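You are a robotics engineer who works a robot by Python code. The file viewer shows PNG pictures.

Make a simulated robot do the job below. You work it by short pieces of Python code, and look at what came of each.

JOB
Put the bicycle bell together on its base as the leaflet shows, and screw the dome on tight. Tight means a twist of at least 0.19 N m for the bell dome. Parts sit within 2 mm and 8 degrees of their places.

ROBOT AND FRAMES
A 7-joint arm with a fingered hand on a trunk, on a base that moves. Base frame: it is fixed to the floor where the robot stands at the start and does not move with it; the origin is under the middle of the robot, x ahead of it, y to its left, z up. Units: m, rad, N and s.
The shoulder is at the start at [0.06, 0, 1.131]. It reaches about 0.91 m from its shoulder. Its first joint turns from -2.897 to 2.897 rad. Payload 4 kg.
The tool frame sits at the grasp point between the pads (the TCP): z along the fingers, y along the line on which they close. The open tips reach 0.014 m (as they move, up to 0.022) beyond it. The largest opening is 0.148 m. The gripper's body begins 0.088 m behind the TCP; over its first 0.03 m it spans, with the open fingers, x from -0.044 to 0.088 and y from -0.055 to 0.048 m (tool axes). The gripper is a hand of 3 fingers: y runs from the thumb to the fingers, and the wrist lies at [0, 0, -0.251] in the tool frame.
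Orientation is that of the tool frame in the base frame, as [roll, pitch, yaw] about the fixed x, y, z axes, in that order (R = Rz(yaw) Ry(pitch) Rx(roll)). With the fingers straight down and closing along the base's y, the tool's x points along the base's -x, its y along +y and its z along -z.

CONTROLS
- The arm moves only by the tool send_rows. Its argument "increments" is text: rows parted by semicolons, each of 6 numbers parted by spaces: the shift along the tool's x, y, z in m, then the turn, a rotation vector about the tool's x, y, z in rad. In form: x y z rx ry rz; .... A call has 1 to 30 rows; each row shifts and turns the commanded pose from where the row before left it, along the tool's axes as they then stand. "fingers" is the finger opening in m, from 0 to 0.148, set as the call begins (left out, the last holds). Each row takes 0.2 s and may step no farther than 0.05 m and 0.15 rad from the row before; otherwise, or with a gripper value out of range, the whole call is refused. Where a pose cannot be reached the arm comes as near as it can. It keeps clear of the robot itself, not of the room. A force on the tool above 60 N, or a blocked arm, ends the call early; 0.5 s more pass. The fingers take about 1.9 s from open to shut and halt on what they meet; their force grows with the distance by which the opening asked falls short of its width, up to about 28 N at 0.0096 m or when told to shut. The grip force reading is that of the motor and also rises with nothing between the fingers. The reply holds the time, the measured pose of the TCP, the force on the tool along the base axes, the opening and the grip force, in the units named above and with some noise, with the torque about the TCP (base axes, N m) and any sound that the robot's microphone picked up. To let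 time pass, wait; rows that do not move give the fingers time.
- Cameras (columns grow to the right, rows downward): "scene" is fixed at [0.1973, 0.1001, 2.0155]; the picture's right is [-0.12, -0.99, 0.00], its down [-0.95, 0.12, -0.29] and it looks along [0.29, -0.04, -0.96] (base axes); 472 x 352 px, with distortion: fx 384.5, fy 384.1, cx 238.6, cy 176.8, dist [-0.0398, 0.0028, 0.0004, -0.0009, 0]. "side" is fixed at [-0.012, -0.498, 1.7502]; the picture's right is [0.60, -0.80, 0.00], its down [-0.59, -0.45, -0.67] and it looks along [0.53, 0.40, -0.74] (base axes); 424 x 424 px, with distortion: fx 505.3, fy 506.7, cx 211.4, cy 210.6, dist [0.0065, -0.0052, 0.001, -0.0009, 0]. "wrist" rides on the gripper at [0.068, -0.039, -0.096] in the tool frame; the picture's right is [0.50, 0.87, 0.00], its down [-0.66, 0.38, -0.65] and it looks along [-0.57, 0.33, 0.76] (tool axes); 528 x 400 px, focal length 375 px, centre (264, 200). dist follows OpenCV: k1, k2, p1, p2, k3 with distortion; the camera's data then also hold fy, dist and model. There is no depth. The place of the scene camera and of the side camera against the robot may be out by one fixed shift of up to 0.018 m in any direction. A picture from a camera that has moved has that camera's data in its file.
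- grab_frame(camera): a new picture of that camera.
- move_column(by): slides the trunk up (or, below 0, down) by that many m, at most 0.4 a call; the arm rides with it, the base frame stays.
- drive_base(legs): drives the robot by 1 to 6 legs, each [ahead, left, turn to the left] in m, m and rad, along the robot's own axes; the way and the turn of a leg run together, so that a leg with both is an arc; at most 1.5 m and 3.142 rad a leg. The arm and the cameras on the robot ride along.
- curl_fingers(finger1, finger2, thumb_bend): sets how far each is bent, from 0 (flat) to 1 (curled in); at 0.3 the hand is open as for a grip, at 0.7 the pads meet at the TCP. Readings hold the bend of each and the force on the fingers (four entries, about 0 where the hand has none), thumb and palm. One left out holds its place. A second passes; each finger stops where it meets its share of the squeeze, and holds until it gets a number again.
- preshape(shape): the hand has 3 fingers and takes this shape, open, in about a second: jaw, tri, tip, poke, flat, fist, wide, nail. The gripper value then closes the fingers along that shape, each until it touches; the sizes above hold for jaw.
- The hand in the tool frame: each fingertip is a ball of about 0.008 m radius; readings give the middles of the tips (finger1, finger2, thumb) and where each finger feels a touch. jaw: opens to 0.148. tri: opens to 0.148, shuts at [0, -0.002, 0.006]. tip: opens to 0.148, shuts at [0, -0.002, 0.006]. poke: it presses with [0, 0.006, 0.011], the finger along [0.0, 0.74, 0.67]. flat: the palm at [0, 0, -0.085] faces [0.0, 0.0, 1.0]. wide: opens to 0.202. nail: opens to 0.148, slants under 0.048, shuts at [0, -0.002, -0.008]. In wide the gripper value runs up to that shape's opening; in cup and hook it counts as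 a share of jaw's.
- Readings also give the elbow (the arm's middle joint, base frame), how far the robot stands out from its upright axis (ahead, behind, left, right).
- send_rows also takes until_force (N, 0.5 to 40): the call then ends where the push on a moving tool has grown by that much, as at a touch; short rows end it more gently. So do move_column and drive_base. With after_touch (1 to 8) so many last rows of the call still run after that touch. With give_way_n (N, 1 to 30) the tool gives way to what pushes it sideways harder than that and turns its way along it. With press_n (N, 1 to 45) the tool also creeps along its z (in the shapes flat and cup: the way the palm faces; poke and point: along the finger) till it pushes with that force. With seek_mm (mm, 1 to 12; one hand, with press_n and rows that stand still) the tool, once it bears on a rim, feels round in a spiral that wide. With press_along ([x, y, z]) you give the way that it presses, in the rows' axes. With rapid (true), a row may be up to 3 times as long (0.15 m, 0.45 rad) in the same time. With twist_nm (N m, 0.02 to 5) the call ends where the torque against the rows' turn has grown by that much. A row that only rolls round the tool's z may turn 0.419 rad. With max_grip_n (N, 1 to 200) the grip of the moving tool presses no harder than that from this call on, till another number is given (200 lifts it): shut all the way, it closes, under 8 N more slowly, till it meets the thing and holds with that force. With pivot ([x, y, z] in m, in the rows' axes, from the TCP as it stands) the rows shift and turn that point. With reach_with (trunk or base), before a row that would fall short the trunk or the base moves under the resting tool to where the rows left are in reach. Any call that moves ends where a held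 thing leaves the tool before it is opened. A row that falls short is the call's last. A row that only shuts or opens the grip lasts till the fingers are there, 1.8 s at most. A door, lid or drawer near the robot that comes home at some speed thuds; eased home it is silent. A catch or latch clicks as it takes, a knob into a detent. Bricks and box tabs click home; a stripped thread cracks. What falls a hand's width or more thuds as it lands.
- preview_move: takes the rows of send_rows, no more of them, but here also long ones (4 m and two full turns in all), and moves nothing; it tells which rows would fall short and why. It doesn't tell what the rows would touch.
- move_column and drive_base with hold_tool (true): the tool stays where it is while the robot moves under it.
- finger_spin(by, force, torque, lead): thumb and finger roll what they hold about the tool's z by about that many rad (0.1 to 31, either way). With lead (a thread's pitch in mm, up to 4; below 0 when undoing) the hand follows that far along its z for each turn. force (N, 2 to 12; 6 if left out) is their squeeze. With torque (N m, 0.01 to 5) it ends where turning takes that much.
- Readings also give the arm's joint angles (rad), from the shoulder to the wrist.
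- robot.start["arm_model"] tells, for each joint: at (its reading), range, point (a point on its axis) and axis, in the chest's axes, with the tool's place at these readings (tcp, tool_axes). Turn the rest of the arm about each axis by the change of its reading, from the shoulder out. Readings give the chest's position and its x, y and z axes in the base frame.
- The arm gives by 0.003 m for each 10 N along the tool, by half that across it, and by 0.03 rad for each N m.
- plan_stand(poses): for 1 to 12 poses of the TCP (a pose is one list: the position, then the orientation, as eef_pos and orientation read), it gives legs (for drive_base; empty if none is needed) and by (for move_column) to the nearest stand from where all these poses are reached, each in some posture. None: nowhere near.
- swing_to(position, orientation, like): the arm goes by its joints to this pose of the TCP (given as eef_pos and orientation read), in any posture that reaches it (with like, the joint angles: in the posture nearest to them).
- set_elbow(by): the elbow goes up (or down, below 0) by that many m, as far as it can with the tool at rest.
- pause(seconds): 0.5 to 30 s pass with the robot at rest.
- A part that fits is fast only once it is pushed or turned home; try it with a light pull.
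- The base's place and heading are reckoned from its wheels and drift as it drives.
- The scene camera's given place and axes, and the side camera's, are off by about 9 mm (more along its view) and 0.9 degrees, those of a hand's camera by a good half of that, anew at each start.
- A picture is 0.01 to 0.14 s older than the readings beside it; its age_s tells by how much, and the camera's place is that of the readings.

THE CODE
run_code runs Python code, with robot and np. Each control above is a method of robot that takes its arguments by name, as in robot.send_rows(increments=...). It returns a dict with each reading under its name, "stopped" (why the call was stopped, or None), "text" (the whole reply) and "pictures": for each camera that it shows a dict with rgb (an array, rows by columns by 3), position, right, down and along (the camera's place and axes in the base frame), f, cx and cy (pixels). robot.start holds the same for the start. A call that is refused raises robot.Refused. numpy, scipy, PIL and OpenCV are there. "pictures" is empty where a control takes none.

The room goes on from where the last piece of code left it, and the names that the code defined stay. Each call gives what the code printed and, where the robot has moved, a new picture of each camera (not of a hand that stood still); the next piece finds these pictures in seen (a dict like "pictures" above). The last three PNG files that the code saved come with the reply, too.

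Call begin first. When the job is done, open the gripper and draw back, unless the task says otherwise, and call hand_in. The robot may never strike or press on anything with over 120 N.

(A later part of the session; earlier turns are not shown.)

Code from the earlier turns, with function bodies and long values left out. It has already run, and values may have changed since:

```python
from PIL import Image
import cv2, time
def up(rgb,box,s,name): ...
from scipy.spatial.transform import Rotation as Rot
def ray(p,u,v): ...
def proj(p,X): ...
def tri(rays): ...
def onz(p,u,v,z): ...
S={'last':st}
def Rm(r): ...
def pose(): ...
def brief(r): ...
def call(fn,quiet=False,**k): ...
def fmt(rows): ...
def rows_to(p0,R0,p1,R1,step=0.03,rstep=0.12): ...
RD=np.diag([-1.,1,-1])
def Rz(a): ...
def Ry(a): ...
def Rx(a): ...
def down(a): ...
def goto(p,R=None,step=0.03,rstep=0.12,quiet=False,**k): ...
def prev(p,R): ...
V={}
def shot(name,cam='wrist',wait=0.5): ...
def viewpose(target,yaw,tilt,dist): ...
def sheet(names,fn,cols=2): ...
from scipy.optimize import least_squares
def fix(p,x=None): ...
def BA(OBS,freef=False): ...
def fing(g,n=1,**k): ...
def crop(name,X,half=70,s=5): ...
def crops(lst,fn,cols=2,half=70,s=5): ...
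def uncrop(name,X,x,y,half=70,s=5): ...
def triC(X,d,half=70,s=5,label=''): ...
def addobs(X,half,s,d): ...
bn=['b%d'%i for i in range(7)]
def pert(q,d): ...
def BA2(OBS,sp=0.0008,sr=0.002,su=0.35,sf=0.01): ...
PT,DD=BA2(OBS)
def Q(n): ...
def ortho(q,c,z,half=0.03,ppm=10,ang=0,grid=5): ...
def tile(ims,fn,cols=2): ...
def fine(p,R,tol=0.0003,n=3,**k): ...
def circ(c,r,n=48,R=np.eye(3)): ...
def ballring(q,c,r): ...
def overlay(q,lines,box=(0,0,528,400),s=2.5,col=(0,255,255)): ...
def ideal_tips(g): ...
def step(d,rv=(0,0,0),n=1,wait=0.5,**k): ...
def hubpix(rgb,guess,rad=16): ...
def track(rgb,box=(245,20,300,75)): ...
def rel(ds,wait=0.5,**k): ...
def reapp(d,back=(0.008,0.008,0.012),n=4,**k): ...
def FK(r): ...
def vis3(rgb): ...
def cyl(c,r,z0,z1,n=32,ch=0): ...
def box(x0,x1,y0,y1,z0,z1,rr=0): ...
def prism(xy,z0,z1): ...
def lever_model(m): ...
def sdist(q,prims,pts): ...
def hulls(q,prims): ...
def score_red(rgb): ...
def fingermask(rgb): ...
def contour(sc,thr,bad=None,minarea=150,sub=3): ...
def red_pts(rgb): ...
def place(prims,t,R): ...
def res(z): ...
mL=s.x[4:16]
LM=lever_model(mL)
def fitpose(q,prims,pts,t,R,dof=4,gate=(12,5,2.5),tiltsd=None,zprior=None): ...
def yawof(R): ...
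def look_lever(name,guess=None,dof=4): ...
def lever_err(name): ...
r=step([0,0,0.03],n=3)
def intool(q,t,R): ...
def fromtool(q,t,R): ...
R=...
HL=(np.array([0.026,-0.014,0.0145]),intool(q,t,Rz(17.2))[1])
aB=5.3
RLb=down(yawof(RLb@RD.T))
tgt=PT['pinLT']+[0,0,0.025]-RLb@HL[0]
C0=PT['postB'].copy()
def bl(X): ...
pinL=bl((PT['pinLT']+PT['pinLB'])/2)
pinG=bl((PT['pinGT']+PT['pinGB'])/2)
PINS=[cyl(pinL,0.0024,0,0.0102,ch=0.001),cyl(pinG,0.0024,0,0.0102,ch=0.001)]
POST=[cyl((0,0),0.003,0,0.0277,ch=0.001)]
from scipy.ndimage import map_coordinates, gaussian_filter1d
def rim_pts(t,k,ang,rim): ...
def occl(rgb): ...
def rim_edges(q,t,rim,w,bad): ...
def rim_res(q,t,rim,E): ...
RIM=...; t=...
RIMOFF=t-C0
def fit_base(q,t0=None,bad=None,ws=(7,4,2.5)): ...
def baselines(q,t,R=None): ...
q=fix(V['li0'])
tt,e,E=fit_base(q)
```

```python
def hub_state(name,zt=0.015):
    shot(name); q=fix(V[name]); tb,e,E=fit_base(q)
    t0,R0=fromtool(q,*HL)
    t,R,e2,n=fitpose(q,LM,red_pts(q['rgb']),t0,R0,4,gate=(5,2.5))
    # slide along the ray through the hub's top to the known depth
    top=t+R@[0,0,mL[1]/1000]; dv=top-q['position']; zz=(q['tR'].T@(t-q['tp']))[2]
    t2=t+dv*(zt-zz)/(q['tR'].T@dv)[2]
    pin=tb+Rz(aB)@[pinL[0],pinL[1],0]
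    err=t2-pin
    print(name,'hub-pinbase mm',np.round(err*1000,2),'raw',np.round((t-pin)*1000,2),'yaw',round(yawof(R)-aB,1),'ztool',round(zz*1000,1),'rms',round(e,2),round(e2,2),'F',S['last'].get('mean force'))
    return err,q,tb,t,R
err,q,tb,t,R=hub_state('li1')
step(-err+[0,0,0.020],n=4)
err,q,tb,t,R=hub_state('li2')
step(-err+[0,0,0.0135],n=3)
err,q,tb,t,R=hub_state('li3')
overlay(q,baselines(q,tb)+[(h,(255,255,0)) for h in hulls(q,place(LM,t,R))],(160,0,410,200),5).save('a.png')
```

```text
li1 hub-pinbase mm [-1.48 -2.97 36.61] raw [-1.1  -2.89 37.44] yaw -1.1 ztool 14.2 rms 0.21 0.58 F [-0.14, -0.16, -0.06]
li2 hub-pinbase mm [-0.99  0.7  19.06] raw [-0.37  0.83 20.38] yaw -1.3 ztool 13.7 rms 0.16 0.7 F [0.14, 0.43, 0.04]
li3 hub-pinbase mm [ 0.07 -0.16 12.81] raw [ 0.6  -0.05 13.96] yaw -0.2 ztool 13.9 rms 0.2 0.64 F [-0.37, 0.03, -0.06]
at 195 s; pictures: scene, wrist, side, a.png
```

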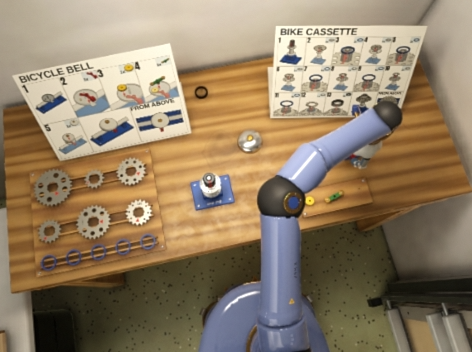

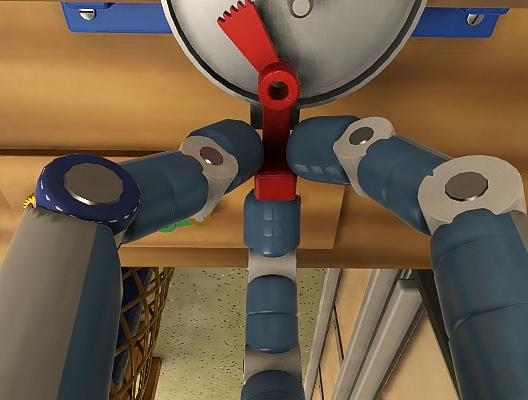

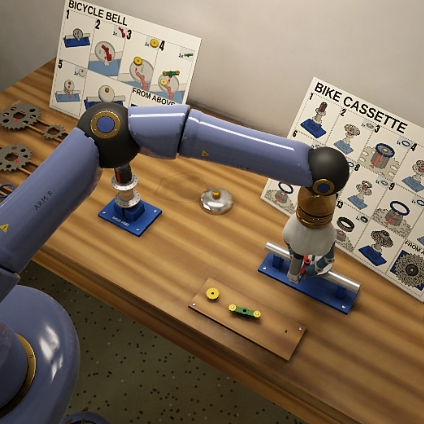

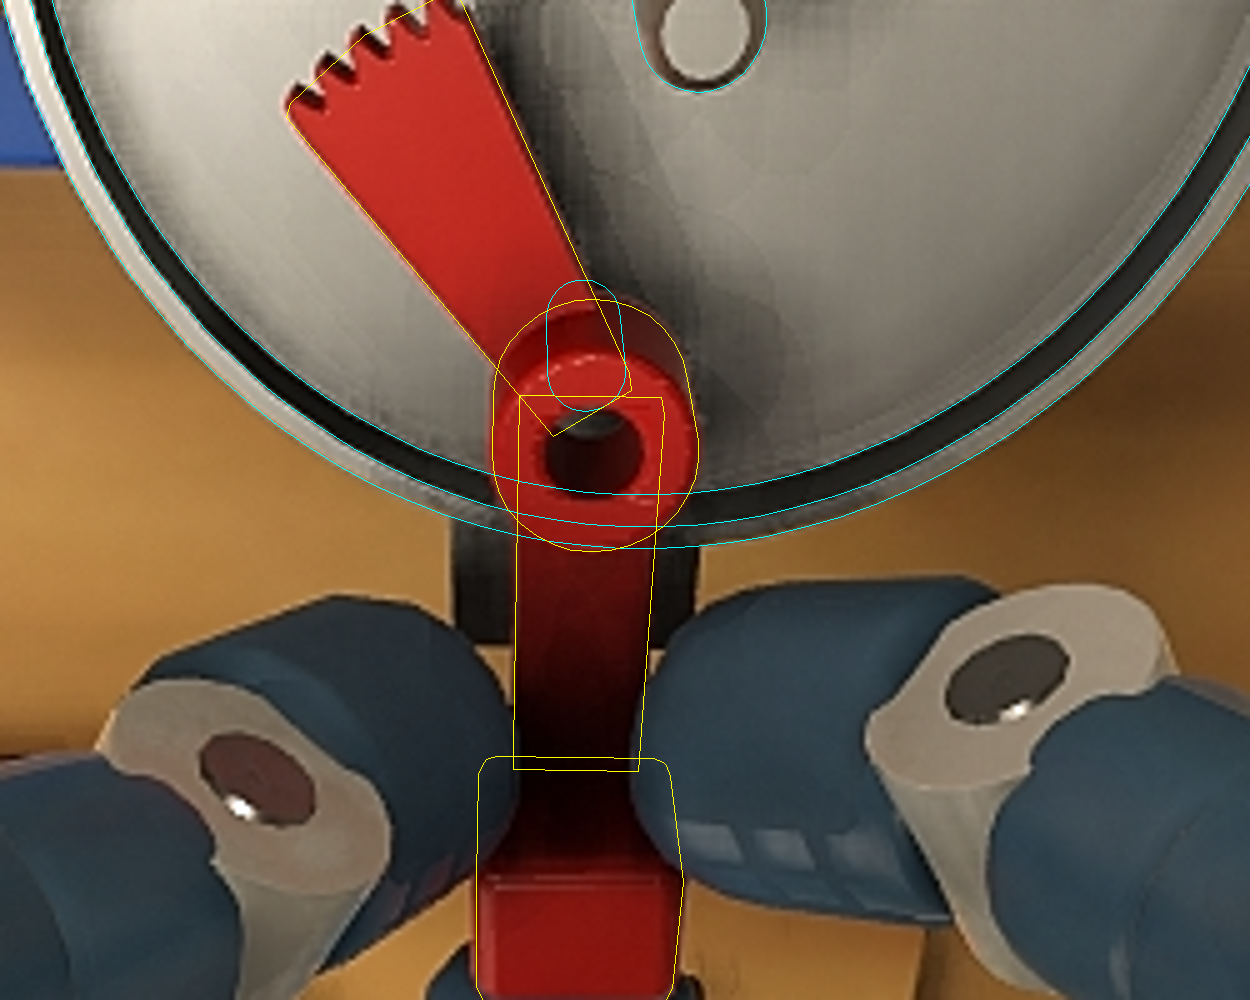

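```python
r=step([0,0,-0.0025],n=2,until_force=2); print(r['stopped'])
err,q,tb,t,R=hub_state('li4')
r=step([-err[0],-err[1],-0.004],n=4,until_force=2); print(r['stopped'])
err,q,tb,t,R=hub_state('li5'); print(S['last']['finger forces'])
overlay(q,baselines(q,tb),(160,0,410,200),5).save('a.png')
```

```text
None
li4 hub-pinbase mm [ 0.15 -0.79 10.82] raw [ 0.81 -0.65 12.24] yaw -1.3 ztool 13.6 rms 0.21 0.62 F [-0.22, -0.03, -0.03]
None
li5 hub-pinbase mm [-0.16  0.1   7.31] raw [0.43 0.23 8.59] yaw -1.6 ztool 13.7 rms 0.17 0.64 F [-0.17, -0.38, 0.02]
[5.9, 6.4, 0.0, 0.0, 5.0, 0.1]
at 199 s; pictures: scene, wrist, side, a.png
```

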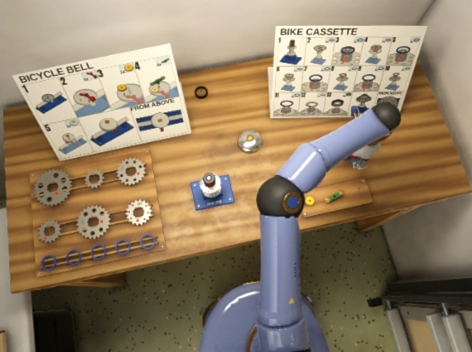

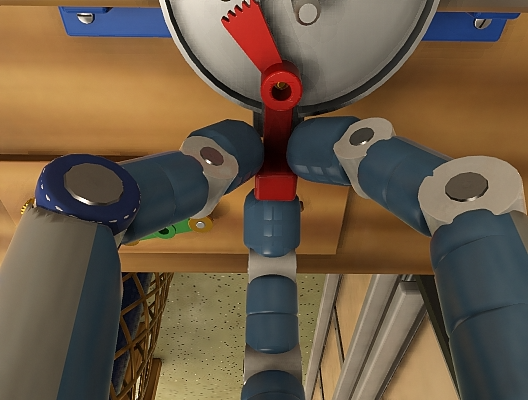

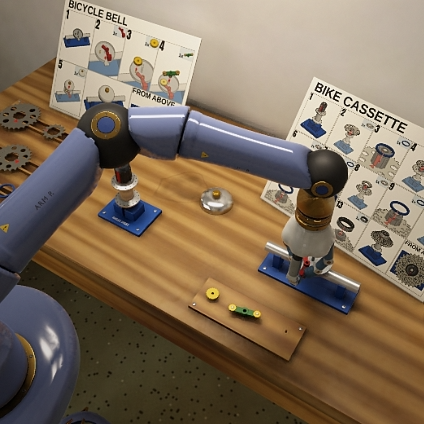

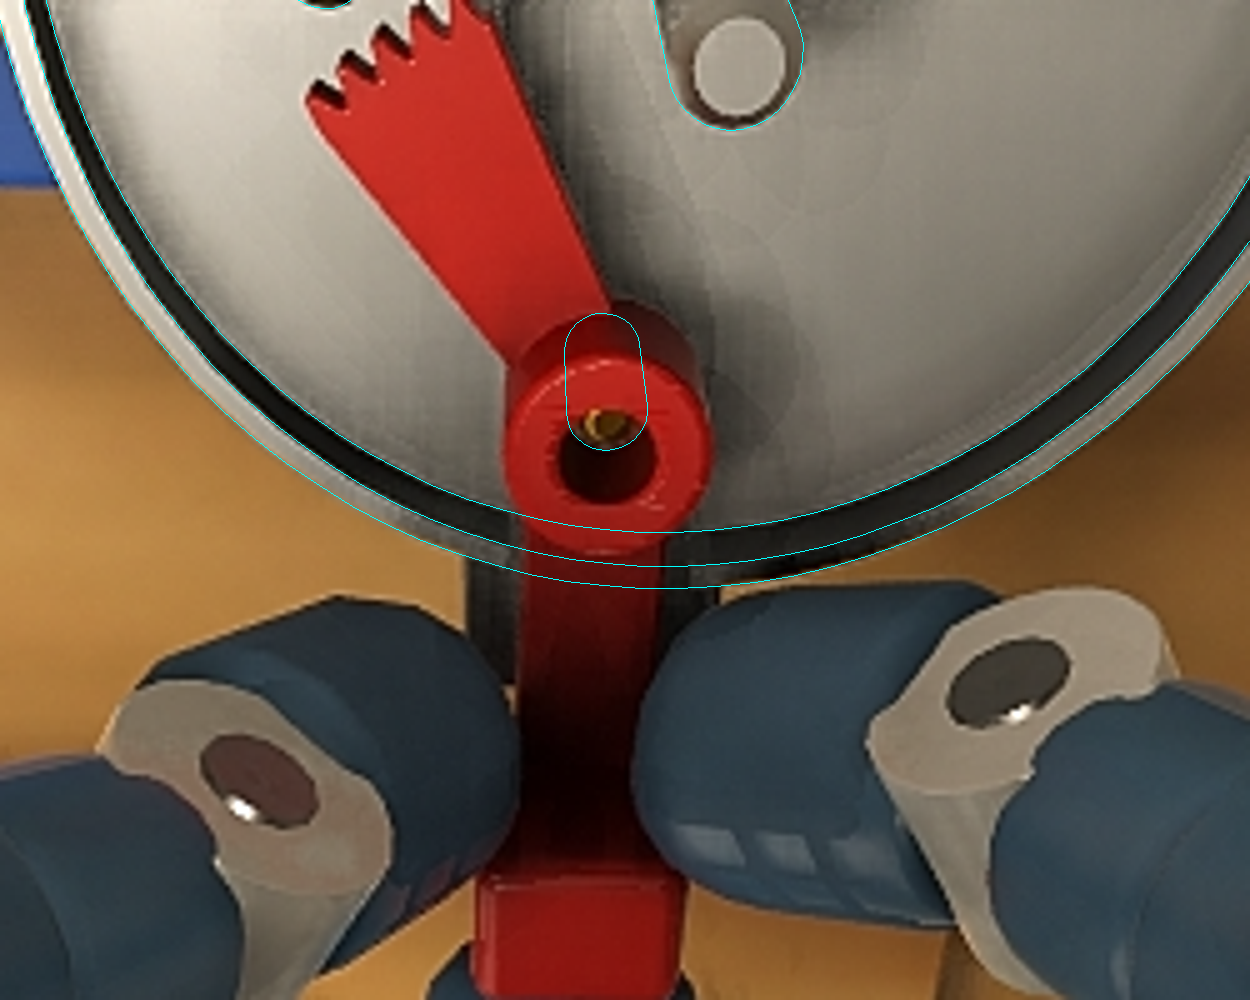

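```python
r=step([0,-0.0008,-0.004],n=4,until_force=2); print(r['stopped'])
err,q,tb,t,R=hub_state('li6')
r=step([0,0,-0.006],n=6,until_force=2); print(r['stopped'])
err,q,tb,t,R=hub_state('li7'); print(S['last']['finger forces']); brief(S['last'])
overlay(q,baselines(q,tb),(160,0,410,200),5).save('a.png')
```

```text
None
li6 hub-pinbase mm [-0.06 -0.49  3.2 ] raw [ 0.55 -0.36  4.52] yaw -0.5 ztool 13.7 rms 0.23 0.59 F [0.2, 0.07, 0.43]
stopped in row 6: the force on the tool changed by as much as was asked; the commanded pose now lies on the row's line, as far along as the tool got
li7 hub-pinbase mm [-0.11 -0.23  0.01] raw [ 0.84 -0.03  2.05] yaw -1.7 ztool 13.0 rms 0.18 0.56 F [-0.37, 0.01, 1.16]
[6.6, 7.3, 0.0, 0.0, 5.2, 0.1]
t 203.8 pos [ 0.5468 -0.2929  0.9451] ori [-3.139  0.    -0.423] F [0.0, -0.1, 0.7] T [0.0, 0.02, -0.02] gap 0.0124 grip 7.0 stop None
at 204 s; pictures: scene, wrist, side, a.png
```

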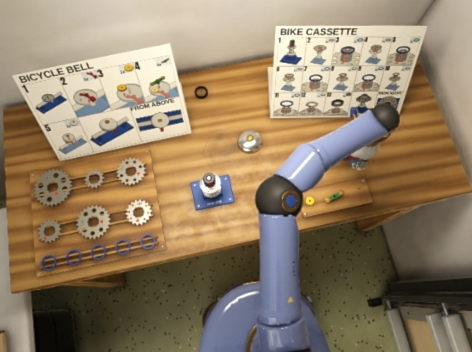

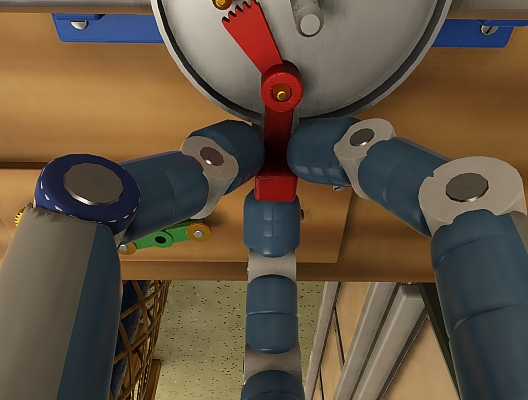

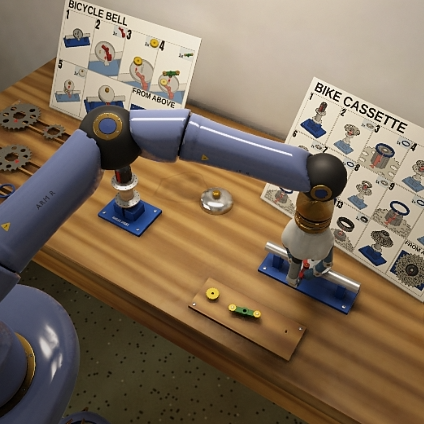

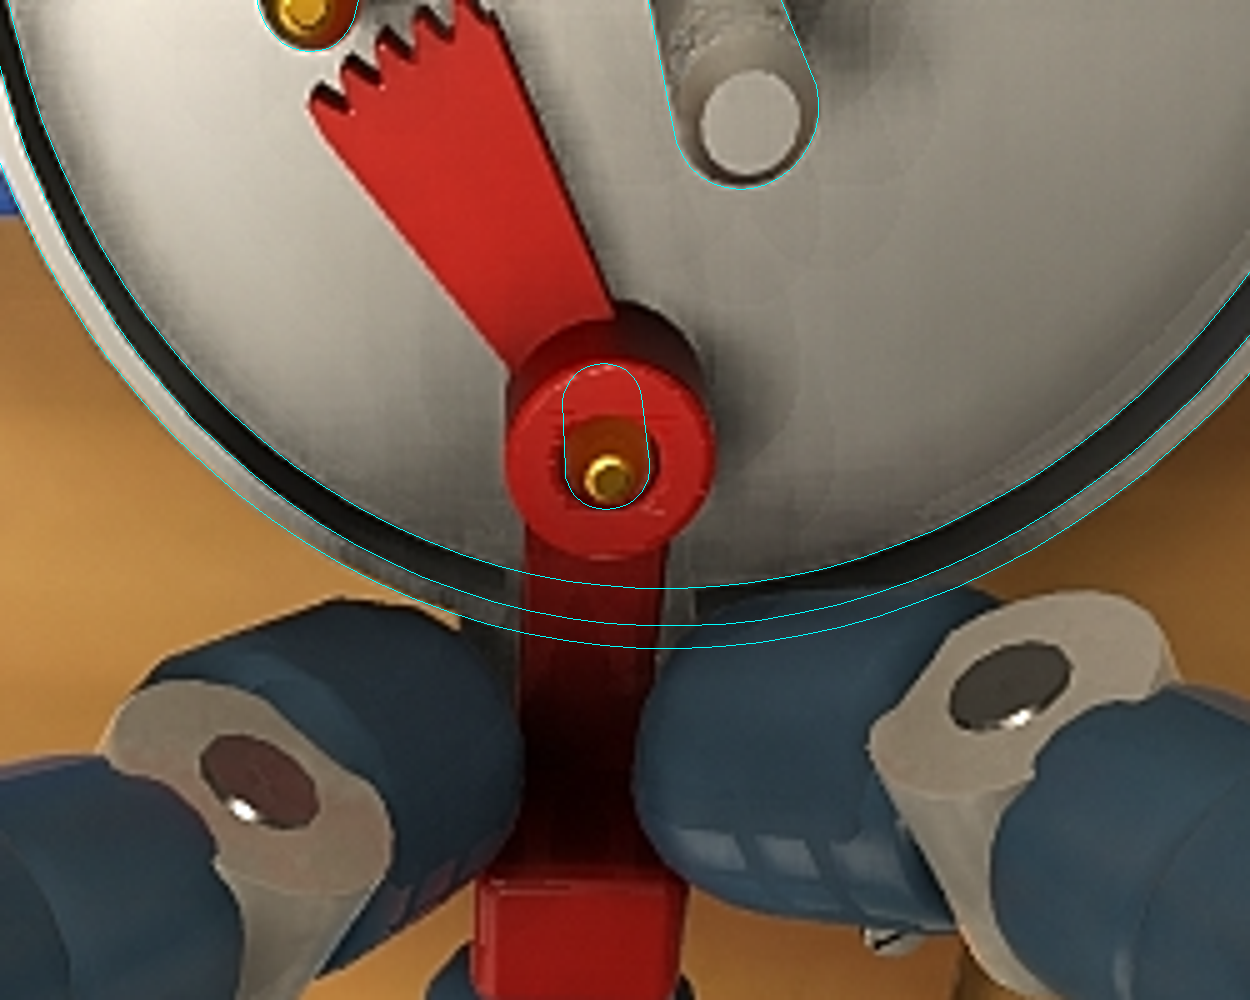

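```python
r=fing(0.021,3); brief(r); print(r['finger forces'])
r=step([0,0,0.02],n=5); brief(r)
r=step([0.02,0,0.03],n=3,fingers=0.04); brief(r)
def lever_on_base(name):
    q=fix(V[name]); tb,e,E=fit_base(q); pin=tb+Rz(aB)@[pinL[0],pinL[1],0]
    t,R,e2,n=fitpose(q,LM,red_pts(q['rgb']),pin,Rz(aB),4,gate=(8,4,2.5))
    print(name,'lever-pin',np.round((t-pin)*1000,2),'yaw',round(yawof(R)-aB,1),e,e2); return q,tb,t,R
tp,R=viewpose(C0+[-0.012,0,0.005],-205,12,0.175); goto(tp,R,fingers=0.08); shot('lc0')
q,tb,t,R=lever_on_base('lc0')
overlay(q,baselines(q,tb),(130,50,400,320),4).save('a.png')
```

```text
t 205.4 pos [ 0.5467 -0.293   0.9448] ori [-3.139  0.    -0.423] F [-0.2, -0.1, -0.2] T [-0.03, -0.03, -0.01] gap 0.0193 grip 0.0 stop None
[0.4, 0.0, 0.0, 0.0, 0.0, 0.1]
t 206.9 pos [ 0.5461 -0.2948  0.9624] ori [-3.139  0.    -0.423] F [-0.5, -0.3, 0.1] T [0.01, 0.0, -0.02] gap 0.0209 grip 0.0 stop None
t 208.3 pos [ 0.5663 -0.2946  0.9956] ori [-3.139  0.    -0.423] F [-0.1, -0.8, 0.4] T [0.02, 0.01, -0.02] gap 0.0398 grip 0.0 stop None
t 209.7 pos [ 0.6147 -0.2925  0.9787] ori [-3.041 -0.176 -0.448] F [-0.5, 0.0, 0.3] T [0.04, 0.01, 0.02] gap 0.0788 grip 0.1 stop None
lc0 lever-pin [ 0.55 -0.19  1.2 ] yaw -1.9 0.14829123281266582 0.4683523339662977
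at 210 s; pictures: scene, wrist, side, a.png
```

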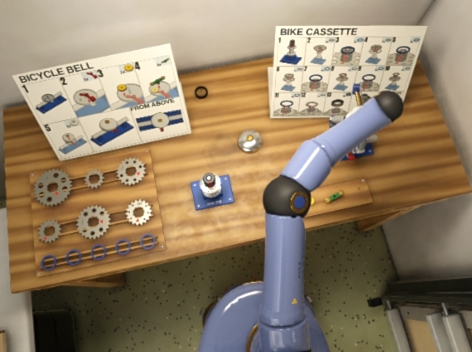

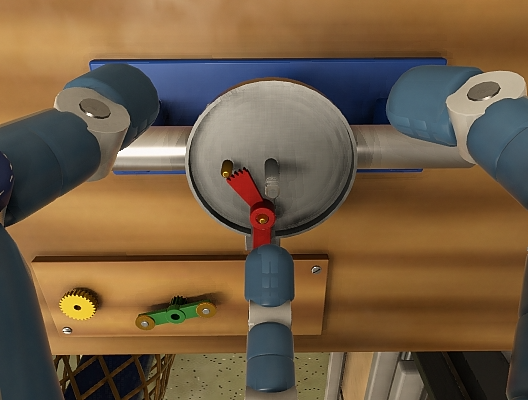

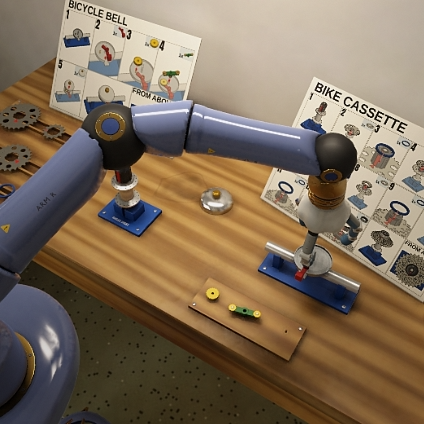

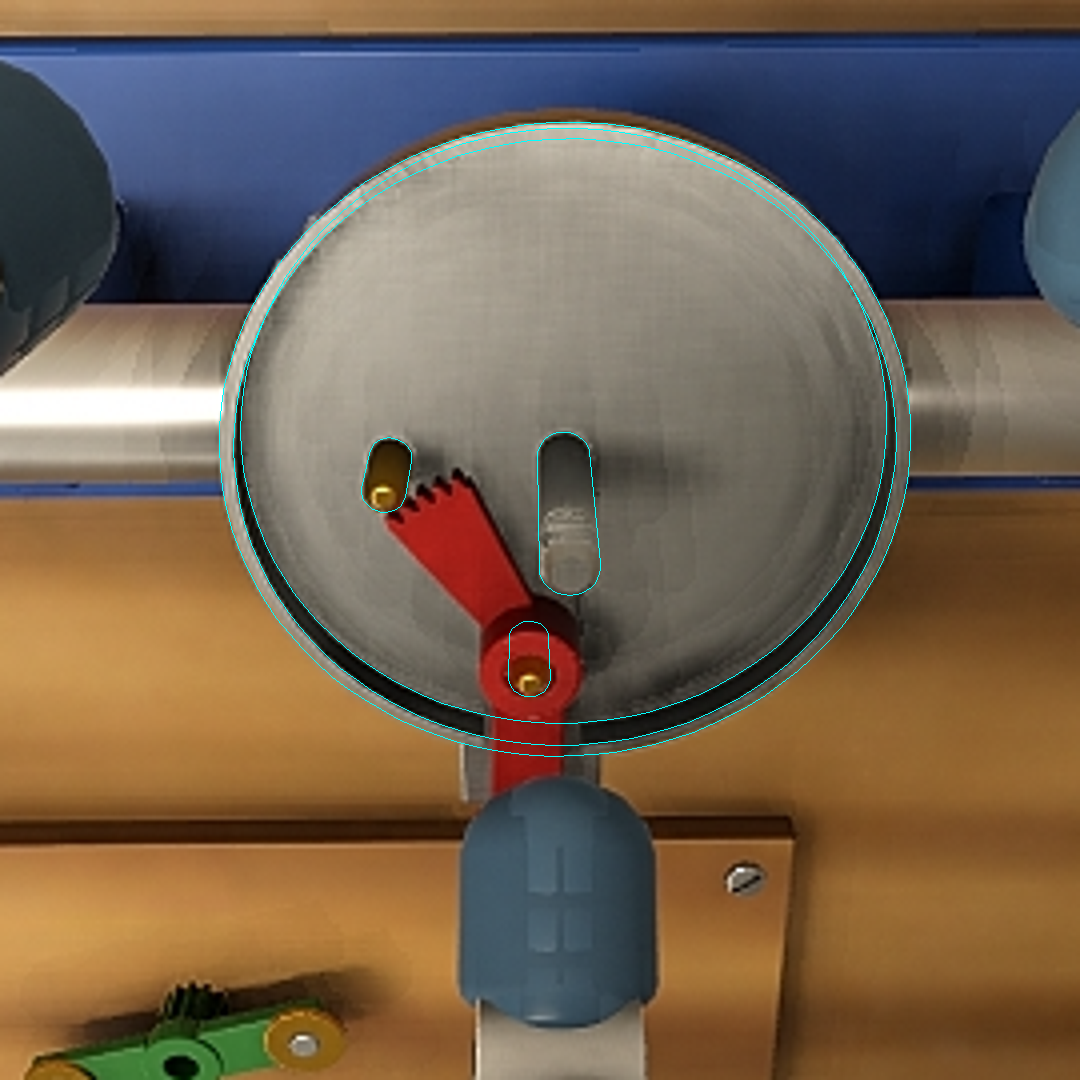

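```python
yG=133+aB-210; RG=down(yG)
gG=PT['gear'].copy(); gG[2]=0.8835
goto(pose()[0]+[0,0,0.03],quiet=True)
goto([0.47,-0.20,1.0],down(-140),fingers=0.045); goto(gG+[0,0,0.05],RG); goto(gG+[0,0,0.02],RG,step=0.01)
shot('gg0'); print(S['last']['joint angles'])
def score_yel(rgb):
    a=rgb.astype(np.float32); return (a[...,1]-a[...,2])/(a[...,0]+10)*np.clip(a[...,1]/np.maximum(a[...,0],1)/0.72,0,1)**2
q=fix(V['gg0'])
tile([overlay(q,[circ(PT['gear'],0.0136),circ(PT['gear'],0.0028)],(180,60,360,240),4),Image.fromarray(np.clip(score_yel(q['rgb'])*300,0,255).astype(np.uint8)).crop((180,60,360,240)).resize((720,720)).convert('RGB')],'a.png')
```

```text
t 213.2 pos [ 0.4675 -0.2016  1.0001] ori [ 3.138 -0.006  0.703] F [0.3, 0.4, 0.2] T [-0.01, 0.01, -0.02] gap 0.0431 grip 0.0 stop None
t 215.6 pos [ 0.4454 -0.1632  0.9343] ori [ 3.141 -0.004  1.891] F [0.2, -1.0, 0.4] T [0.02, -0.03, 0.0] gap 0.0431 grip 0.1 stop None
t 216.8 pos [ 0.4453 -0.165   0.9027] ori [-3.139  0.002  1.892] F [0.6, -0.7, -0.3] T [-0.03, 0.03, 0.01] gap 0.0431 grip 0.0 stop None
[-0.271, 0.742, -0.85, 1.997, 0.801, 0.778, -1.386]
at 217 s; pictures: scene, wrist, side, a.png
```

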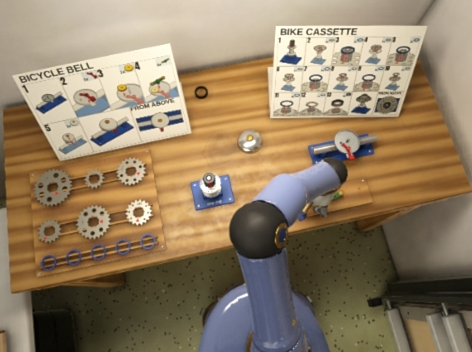

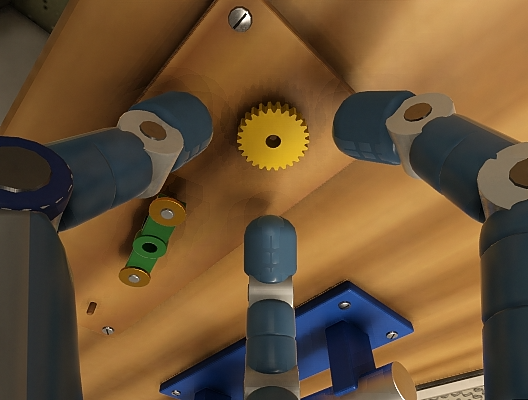

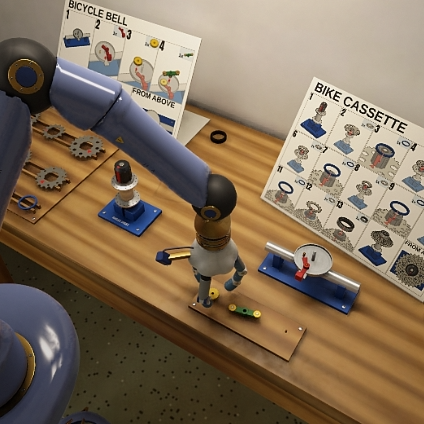

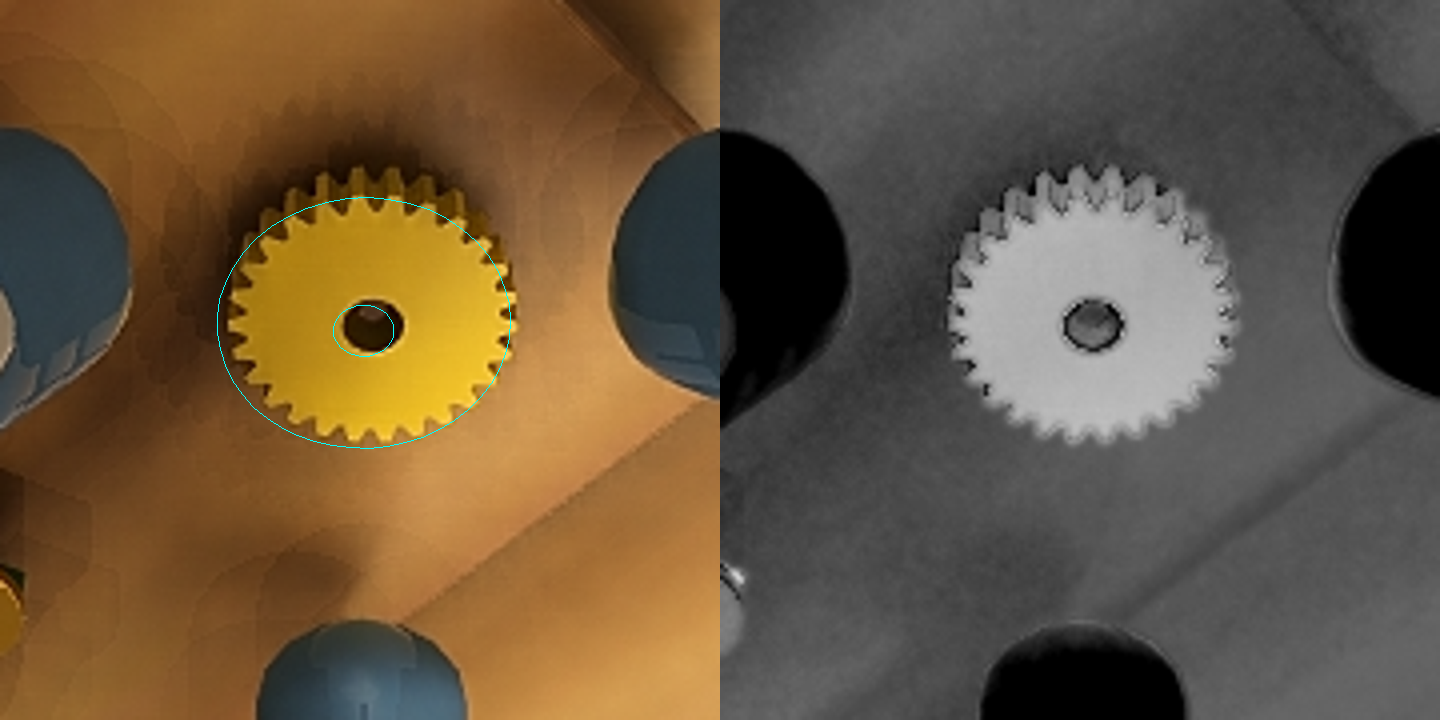

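```python
def hole_px(rgb,guess,rmax=14,ch=0):
    a=rgb[...,ch].astype(float); c=np.array(guess,float)
    g=cv2.GaussianBlur(a,(0,0),3.0); u,v=int(c[0]),int(c[1]); w=g[v-8:v+9,u-8:u+9]; j=np.unravel_index(np.argmin(w),w.shape); c=np.array([u-8+j[1],v-8+j[0]],float)
    for it in range(2):
        pts=[]; rr=np.arange(2,rmax,0.25)
        for th in np.linspace(0,2*np.pi,48,endpoint=False):
            d=np.array([np.cos(th),np.sin(th)]); p=c+rr[:,None]*d
            gr=gaussian_filter1d(map_coordinates(a,[p[:,1],p[:,0]],order=1),2,order=1); k=np.argmax(gr); pts.append(p[k])
        el=cv2.fitEllipse(np.array(pts,np.float32)); c=np.array(el[0])
    return c,el[1]
def gear_on_tray(name,z=0.8784):
    shot(name); q=fix(V[name]); c,ax=hole_px(q['rgb'],proj(q,PT['gear'])[0])
    X=onz(q,*c,z); d=X-q['tp']; print(name,'px',c,np.round(ax,1),'gear-tcp',np.round(d*1000,1),'tcp',q['tp'],S['last']['eef_pos']); return d,q,c
d,q,c=gear_on_tray('gg1')
step([d[0],d[1],-0.013],n=4)
d,q,c=gear_on_tray('gg2')
r=step([d[0],d[1],-0.001],n=1)
r=step([0,0,-0.010],n=10,until_force=2); print(r['stopped'])
d,q,c=gear_on_tray('gg3'); 
X=onz(q,*c,q['tp'][2]-0.0046); print('by touch',np.round((X-q['tp'])*1000,1),S['last']['mean force'])
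```

```text
gg1 px [272.7544 140.9068] [13.1 15.3] gear-tcp [ -0.    0.8 -24.9] tcp [ 0.4452 -0.1638  0.9033] [0.4452, -0.165, 0.903]
gg2 px [270.8293 161.7895] [13.4 16.3] gear-tcp [  0.4  -0.7 -13.5] tcp [ 0.4454 -0.1636  0.8919] [0.4446, -0.1634, 0.8888]
stopped in row 7: the force on the tool changed by as much as was asked; the commanded pose now lies on the row's line, as far along as the tool got
gg3 px [271.8237 171.2586] [13.6 17. ] gear-tcp [-0.6  0.5 -5.9] tcp [ 0.4437 -0.1648  0.8843] [0.4461, -0.1637, 0.8829]
by touch [-1.4  1.1 -4.6] [-0.08, -0.08, 1.07]
at 224 s; pictures: scene, wrist, side
```

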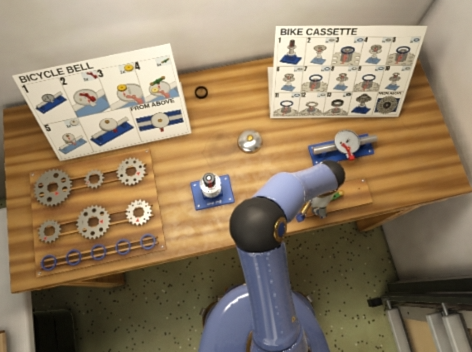

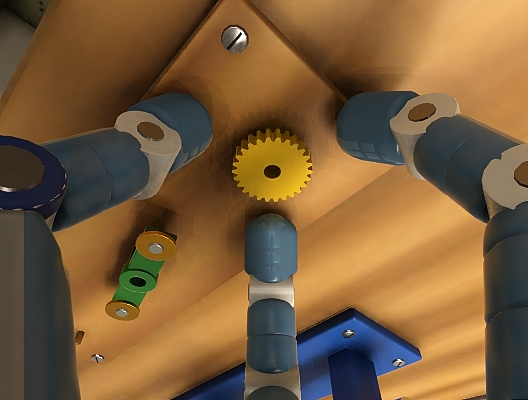

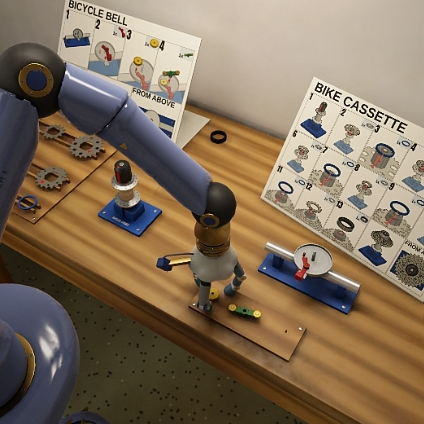

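```python
def grey_px(rgb,guess,rad):
    a=rgb.astype(float); sat=(a[...,0]-a[...,2])/(a.sum(2)/3+25); c=np.array(guess,float)
    u,v=int(round(c[0])),int(round(c[1])); R_=int(rad*1.3+5)
    w=cv2.resize(sat[max(v-R_,0):v+R_+1,max(u-R_,0):u+R_+1],None,fx=4,fy=4,interpolation=cv2.INTER_CUBIC)
    thr=(np.percentile(w,5)+np.percentile(w,70))/2
    m=cv2.morphologyEx((w<thr).astype(np.uint8),cv2.MORPH_CLOSE,np.ones((9,9)))
    n,lab,stt,cen=cv2.connectedComponentsWithStats(m); k=1+np.argmin(np.linalg.norm(cen[1:]-R_*4,axis=1)-np.sqrt(stt[1:,4]))
    return (cen[k]+.5)/4-.5+[max(u-R_,0),max(v-R_,0)]
def pnp_t(q,obs):
    f=lambda x: np.concatenate([proj(q,PT[k]+x/1000)[0]-uv for k,uv in obs.items()])
    s=least_squares(f,np.zeros(3)); return s.x/1000,np.round(s.fun,2)
for nme in ['gg1','gg2','gg3']:
    q=fix(V[nme]); ob={k:grey_px(q['rgb'],proj(q,PT[k])[0],r_) for k,r_ in [('TL',12),('rivL',6),('rivR',5),('TR',6)]}
    ob['gear']=hole_px(q['rgb'],proj(q,PT['gear'])[0])[0]
    x,e=pnp_t(q,ob); print(nme,'gear-tcp',np.round((PT['gear']+x-q['tp'])*1000,2),e)
```

```text
gg1 gear-tcp [ -0.4    1.21 -24.33] [-0.25  0.15 -0.28 -0.13  0.27  0.36  0.36  0.17  0.13 -0.42]
gg2 gear-tcp [ -0.52   0.19 -11.79] [ 0.05  0.16 -0.51  0.15  0.12  0.09  0.08 -0.24  0.27 -0.25]
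gg3 gear-tcp [-0.74  0.63 -5.89] [ 0.01  0.17 -0.26  0.02  0.18  0.16 -0.01  0.01  0.09 -0.34]
at 224 s; pictures: none, as the robot has not moved
```

```python
def gear_pnp(nme):
    shot(nme); q=fix(V[nme]); ob={k:grey_px(q['rgb'],proj(q,PT[k])[0],r_) for k,r_ in [('TL',12),('rivL',6),('rivR',5),('TR',6)]}
    x,e=pnp_t(q,ob); c,ax=hole_px(q['rgb'],proj(q,PT['gear']+x)[0]); X=onz(q,*c,PT['gear'][2]+x[2])
    print(nme,'px',c,ax,'peg-tcp',np.round((PT['gear']+x-q['tp'])*1000,2),'gear-tcp',np.round((X-q['tp'])*1000,2),np.abs(e).max(),S['last']['mean force']); return q,X,c
step([-0.0007,0.0006,0.0007]); q,X,c=gear_pnp('gg4')
fing(0.034,2); r=fing(0.0,6,max_grip_n=7); brief(r); print(r['finger forces'],r['fingertips'],r.get('touch'))
q,X,c=gear_pnp('gg5'); HG=q['tR'].T@(X-q['tp']); print(HG)
overlay(q,[circ(X,0.0136),circ(X,0.0028)],(180,80,360,260),5).save('a.png')
```

```text
gg4 px [272.5752 171.8373] (13.516757011413574, 16.71711540222168) peg-tcp [ 0.07  0.37 -6.66] gear-tcp [ 0.15  0.17 -6.66] 0.4 [-0.31, -0.04, -0.02]
t 228.0 pos [ 0.4455 -0.1638  0.8843] ori [-3.141  0.004  1.892] F [0.6, 0.2, -0.1] T [0.03, 0.0, -0.02] gap 0.0235 grip 7.0 stop None
[5.6, 5.7, 0.1, 0.0, 5.5, 0.1] [[0.0153, 0.0094, 0.0052], [-0.0158, 0.0087, 0.0049], [0.0005, -0.019, 0.0053]] [[0.01, 0.006, 0.0044], [-0.0123, 0.0059, 0.0068], [-0.0014, -0.0131, 0.0059]]
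gg5 px [269.785  171.5693] (12.896347045898438, 16.89457130432129) peg-tcp [-0.26  0.39 -6.42] gear-tcp [-0.68 -0.35 -6.42] 4.27 [0.16, 0.04, 0.37]
[-0.0001 -0.0007  0.0064]
at 229 s; pictures: scene, wrist, side, a.png
```

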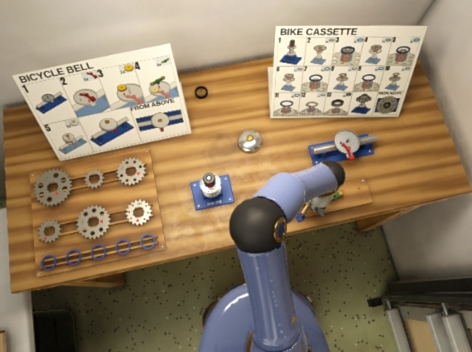

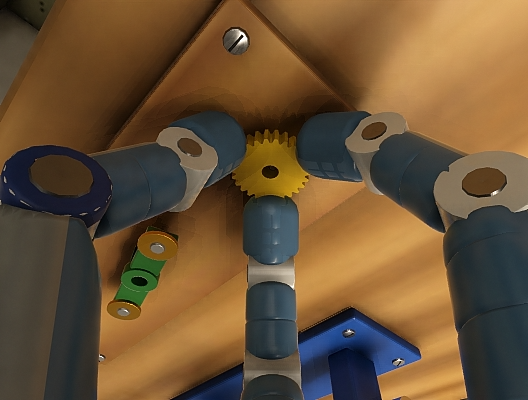

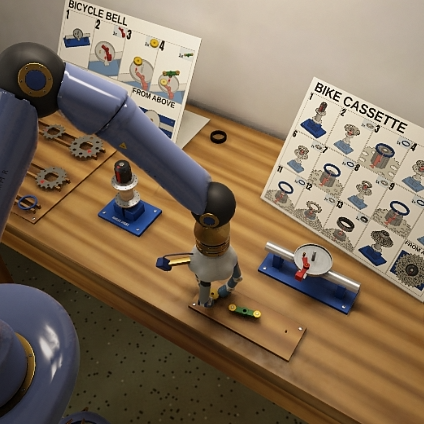

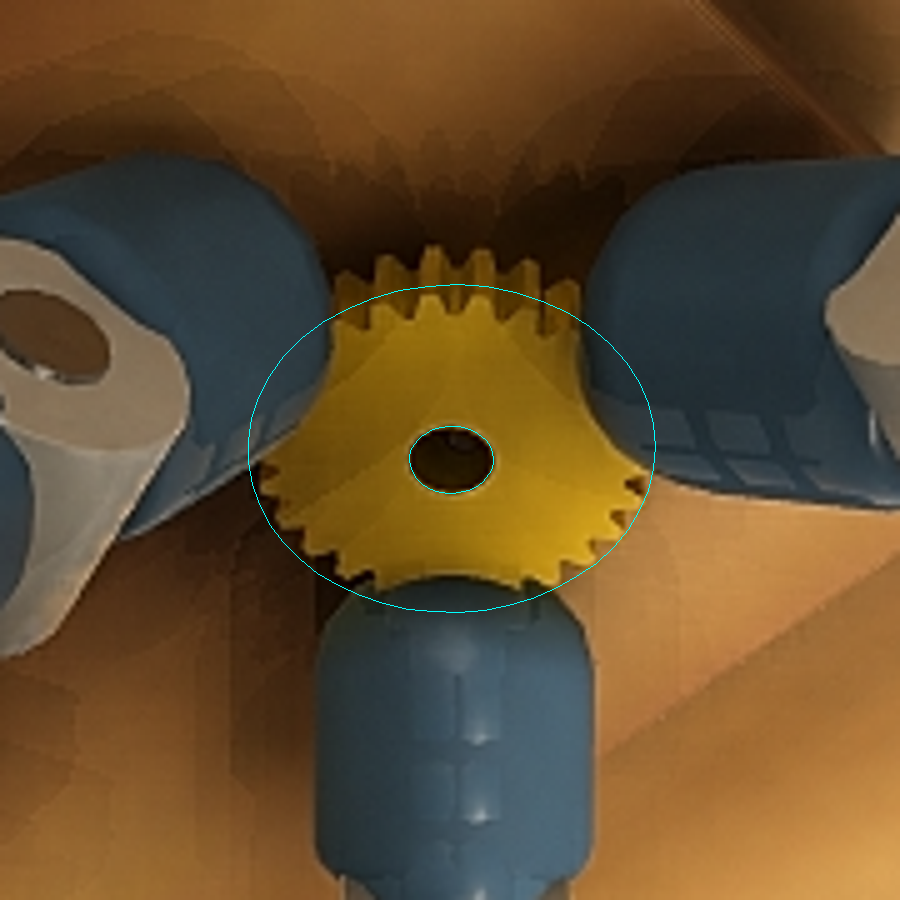

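```python
r=step([0,0,0.012],n=6); brief(r); print(S['last']['mean force'],S['last']['finger forces'])
r=step([0,0,0.04],n=4); brief(r)
shot('gh0')
tile([overlay(fix(V[n]),[],(222,120,322,220),7) for n in ['gg4','gg5','gh0']],'a.png',2)
```

```text
t 230.1 pos [ 0.4444 -0.1624  0.8959] ori [-3.141  0.004  1.894] F [-0.1, 0.4, -0.4] T [0.01, 0.0, 0.02] gap 0.0234 grip 7.1 stop None
[-0.06, -0.17, 0.09] [4.7, 5.4, 0.1, 0.1, 5.4, 0.0]
t 231.9 pos [ 0.4435 -0.1632  0.9344] ori [-3.141  0.004  1.894] F [-0.5, -0.5, 0.2] T [0.0, 0.02, -0.03] gap 0.0234 grip 7.2 stop None
at 233 s; pictures: scene, wrist, side, a.png
```

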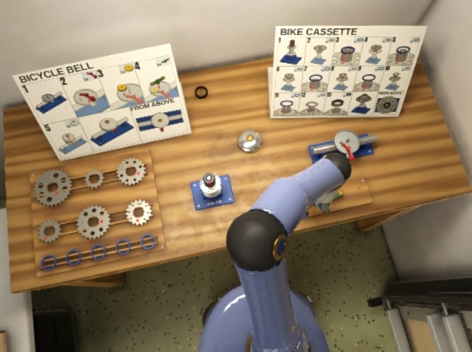

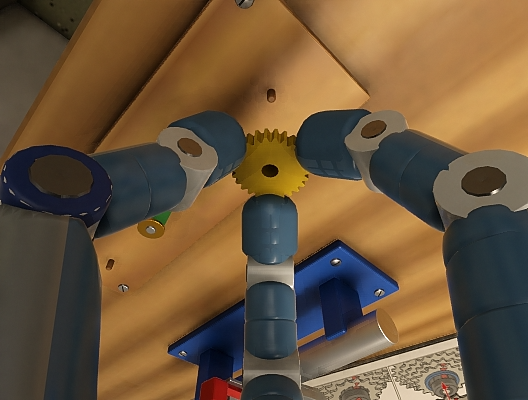

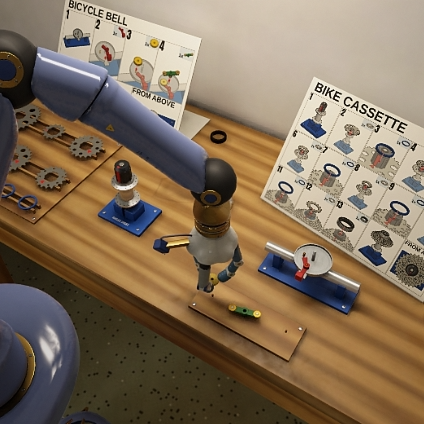

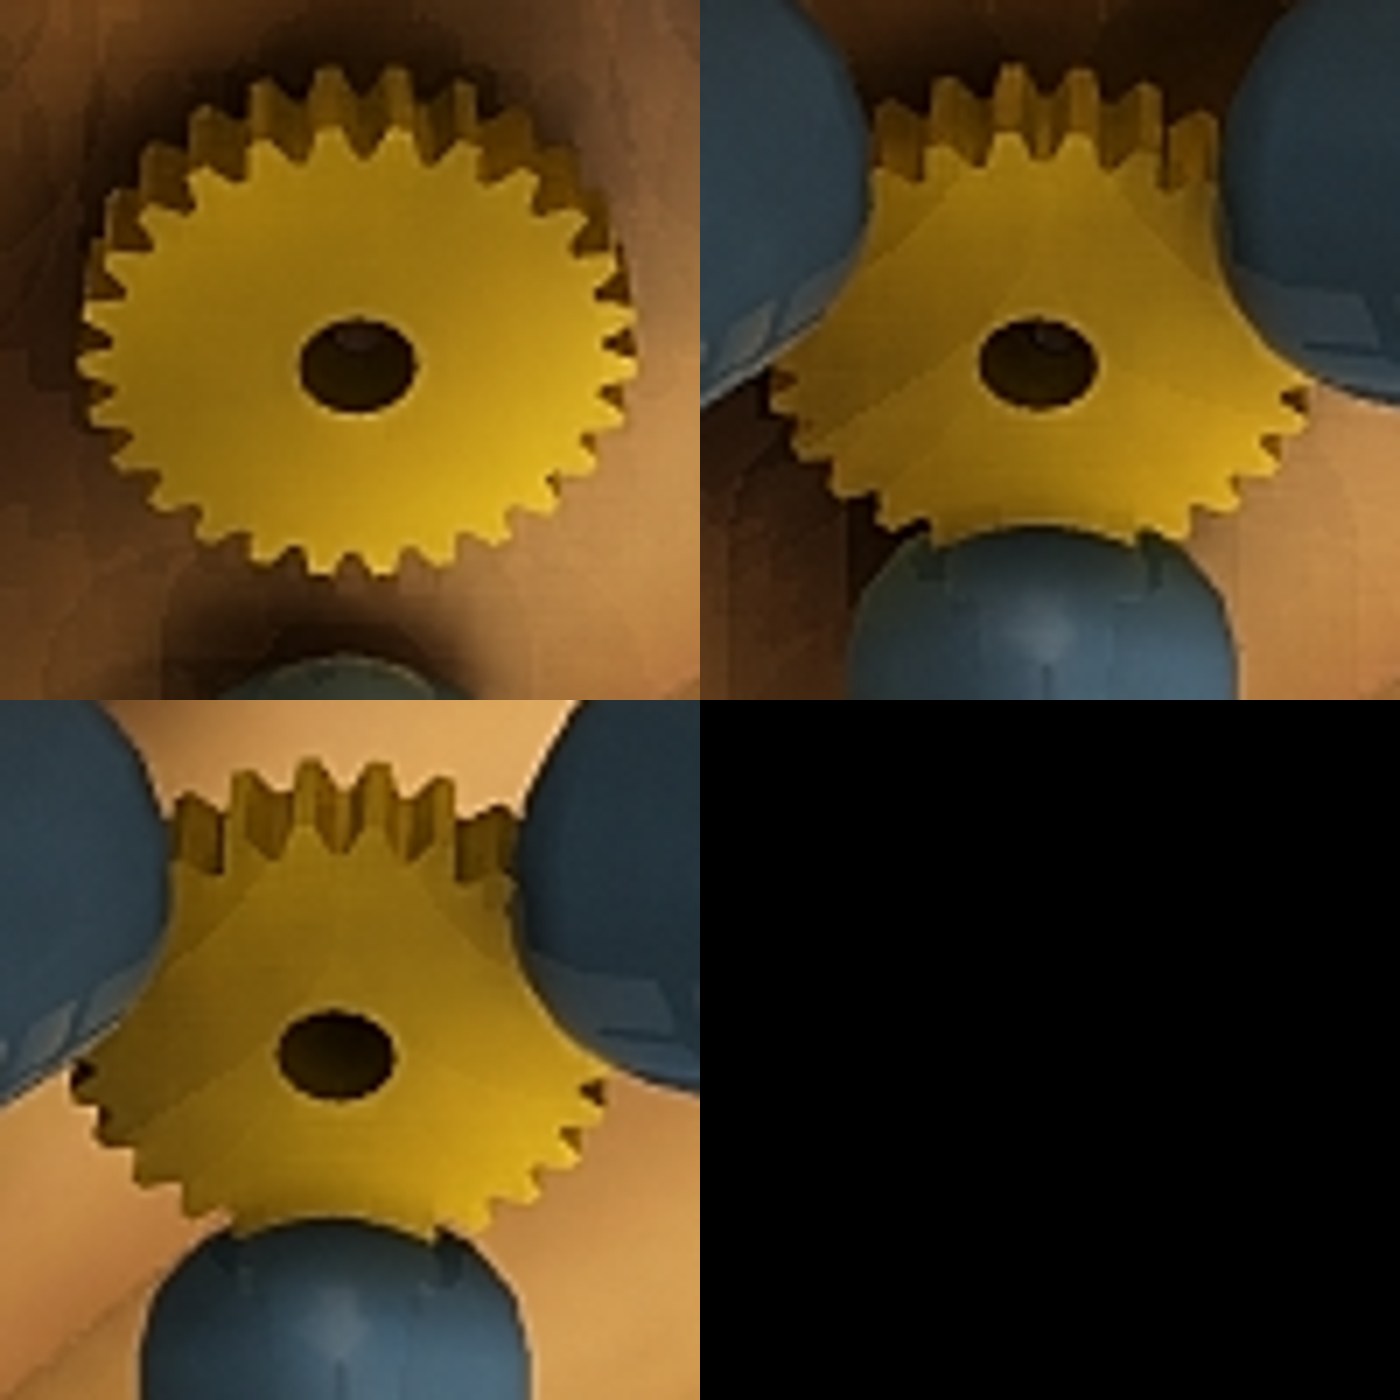

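```python
def px(xy,box,s): return (np.array(xy,float)+.5)/s-.5+box[:2]
A4=px([(358,365),(262,143),(329,128),(397,129),(463,146),(88,421),(116,470),(157,512),(203,545),(258,567),(621,422),(593,474),(552,515),(502,547),(444,567)],(222,120),7)
A0=px(np.array([(337,1056),(242,841),(308,826),(376,828),(441,845),(75,1102),(101,1143),(138,1184),(187,1216),(238,1237),(604,1116),(577,1163),(535,1199),(484,1230),(429,1240)])-[0,700],(222,120),7)
q4=fix(V['gg4']); z4=q4['tp'][2]-0.00666
X4=np.array([onz(q4,*a,z4) for a in A4]); loc=X4-X4[0]; print(np.round(np.linalg.norm(loc,axis=1)*1000,2))
q=fix(V['gh0']); t0=q['tp']+(X4[0]-q4['tp'])
wts=np.ones((15,1)); wts[0]=3
s=least_squares(lambda z:np.r_[((proj(q,loc@Rot.from_rotvec(np.radians(z[3:])).as_matrix().T+t0+z[:3]/1000)-A0)*wts).ravel(),z[2]*0.5],np.zeros(6),loss='soft_l1',f_scale=.4)
print(s.x,np.sqrt((s.fun**2).mean()))
HG=q['tR'].T@(t0+s.x[:3]/1000-q['tp']); nG=q['tR'].T@Rot.from_rotvec(np.radians(s.x[3:])).as_matrix()[:,2]; print(HG,nG)
```

```text
[ 0.   13.19 13.27 13.23 13.06 13.54 13.54 13.56 13.76 13.8  13.32 13.54 13.64 13.75 13.68]
[-1.1075 -0.283  -0.0544  5.2342  1.5822  0.1175] 0.39459333153481135
[ 0.0003 -0.0009  0.0067] [-0.0983 -0.007  -0.9952]
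at 233 s; pictures: none, as the robot has not moved
```

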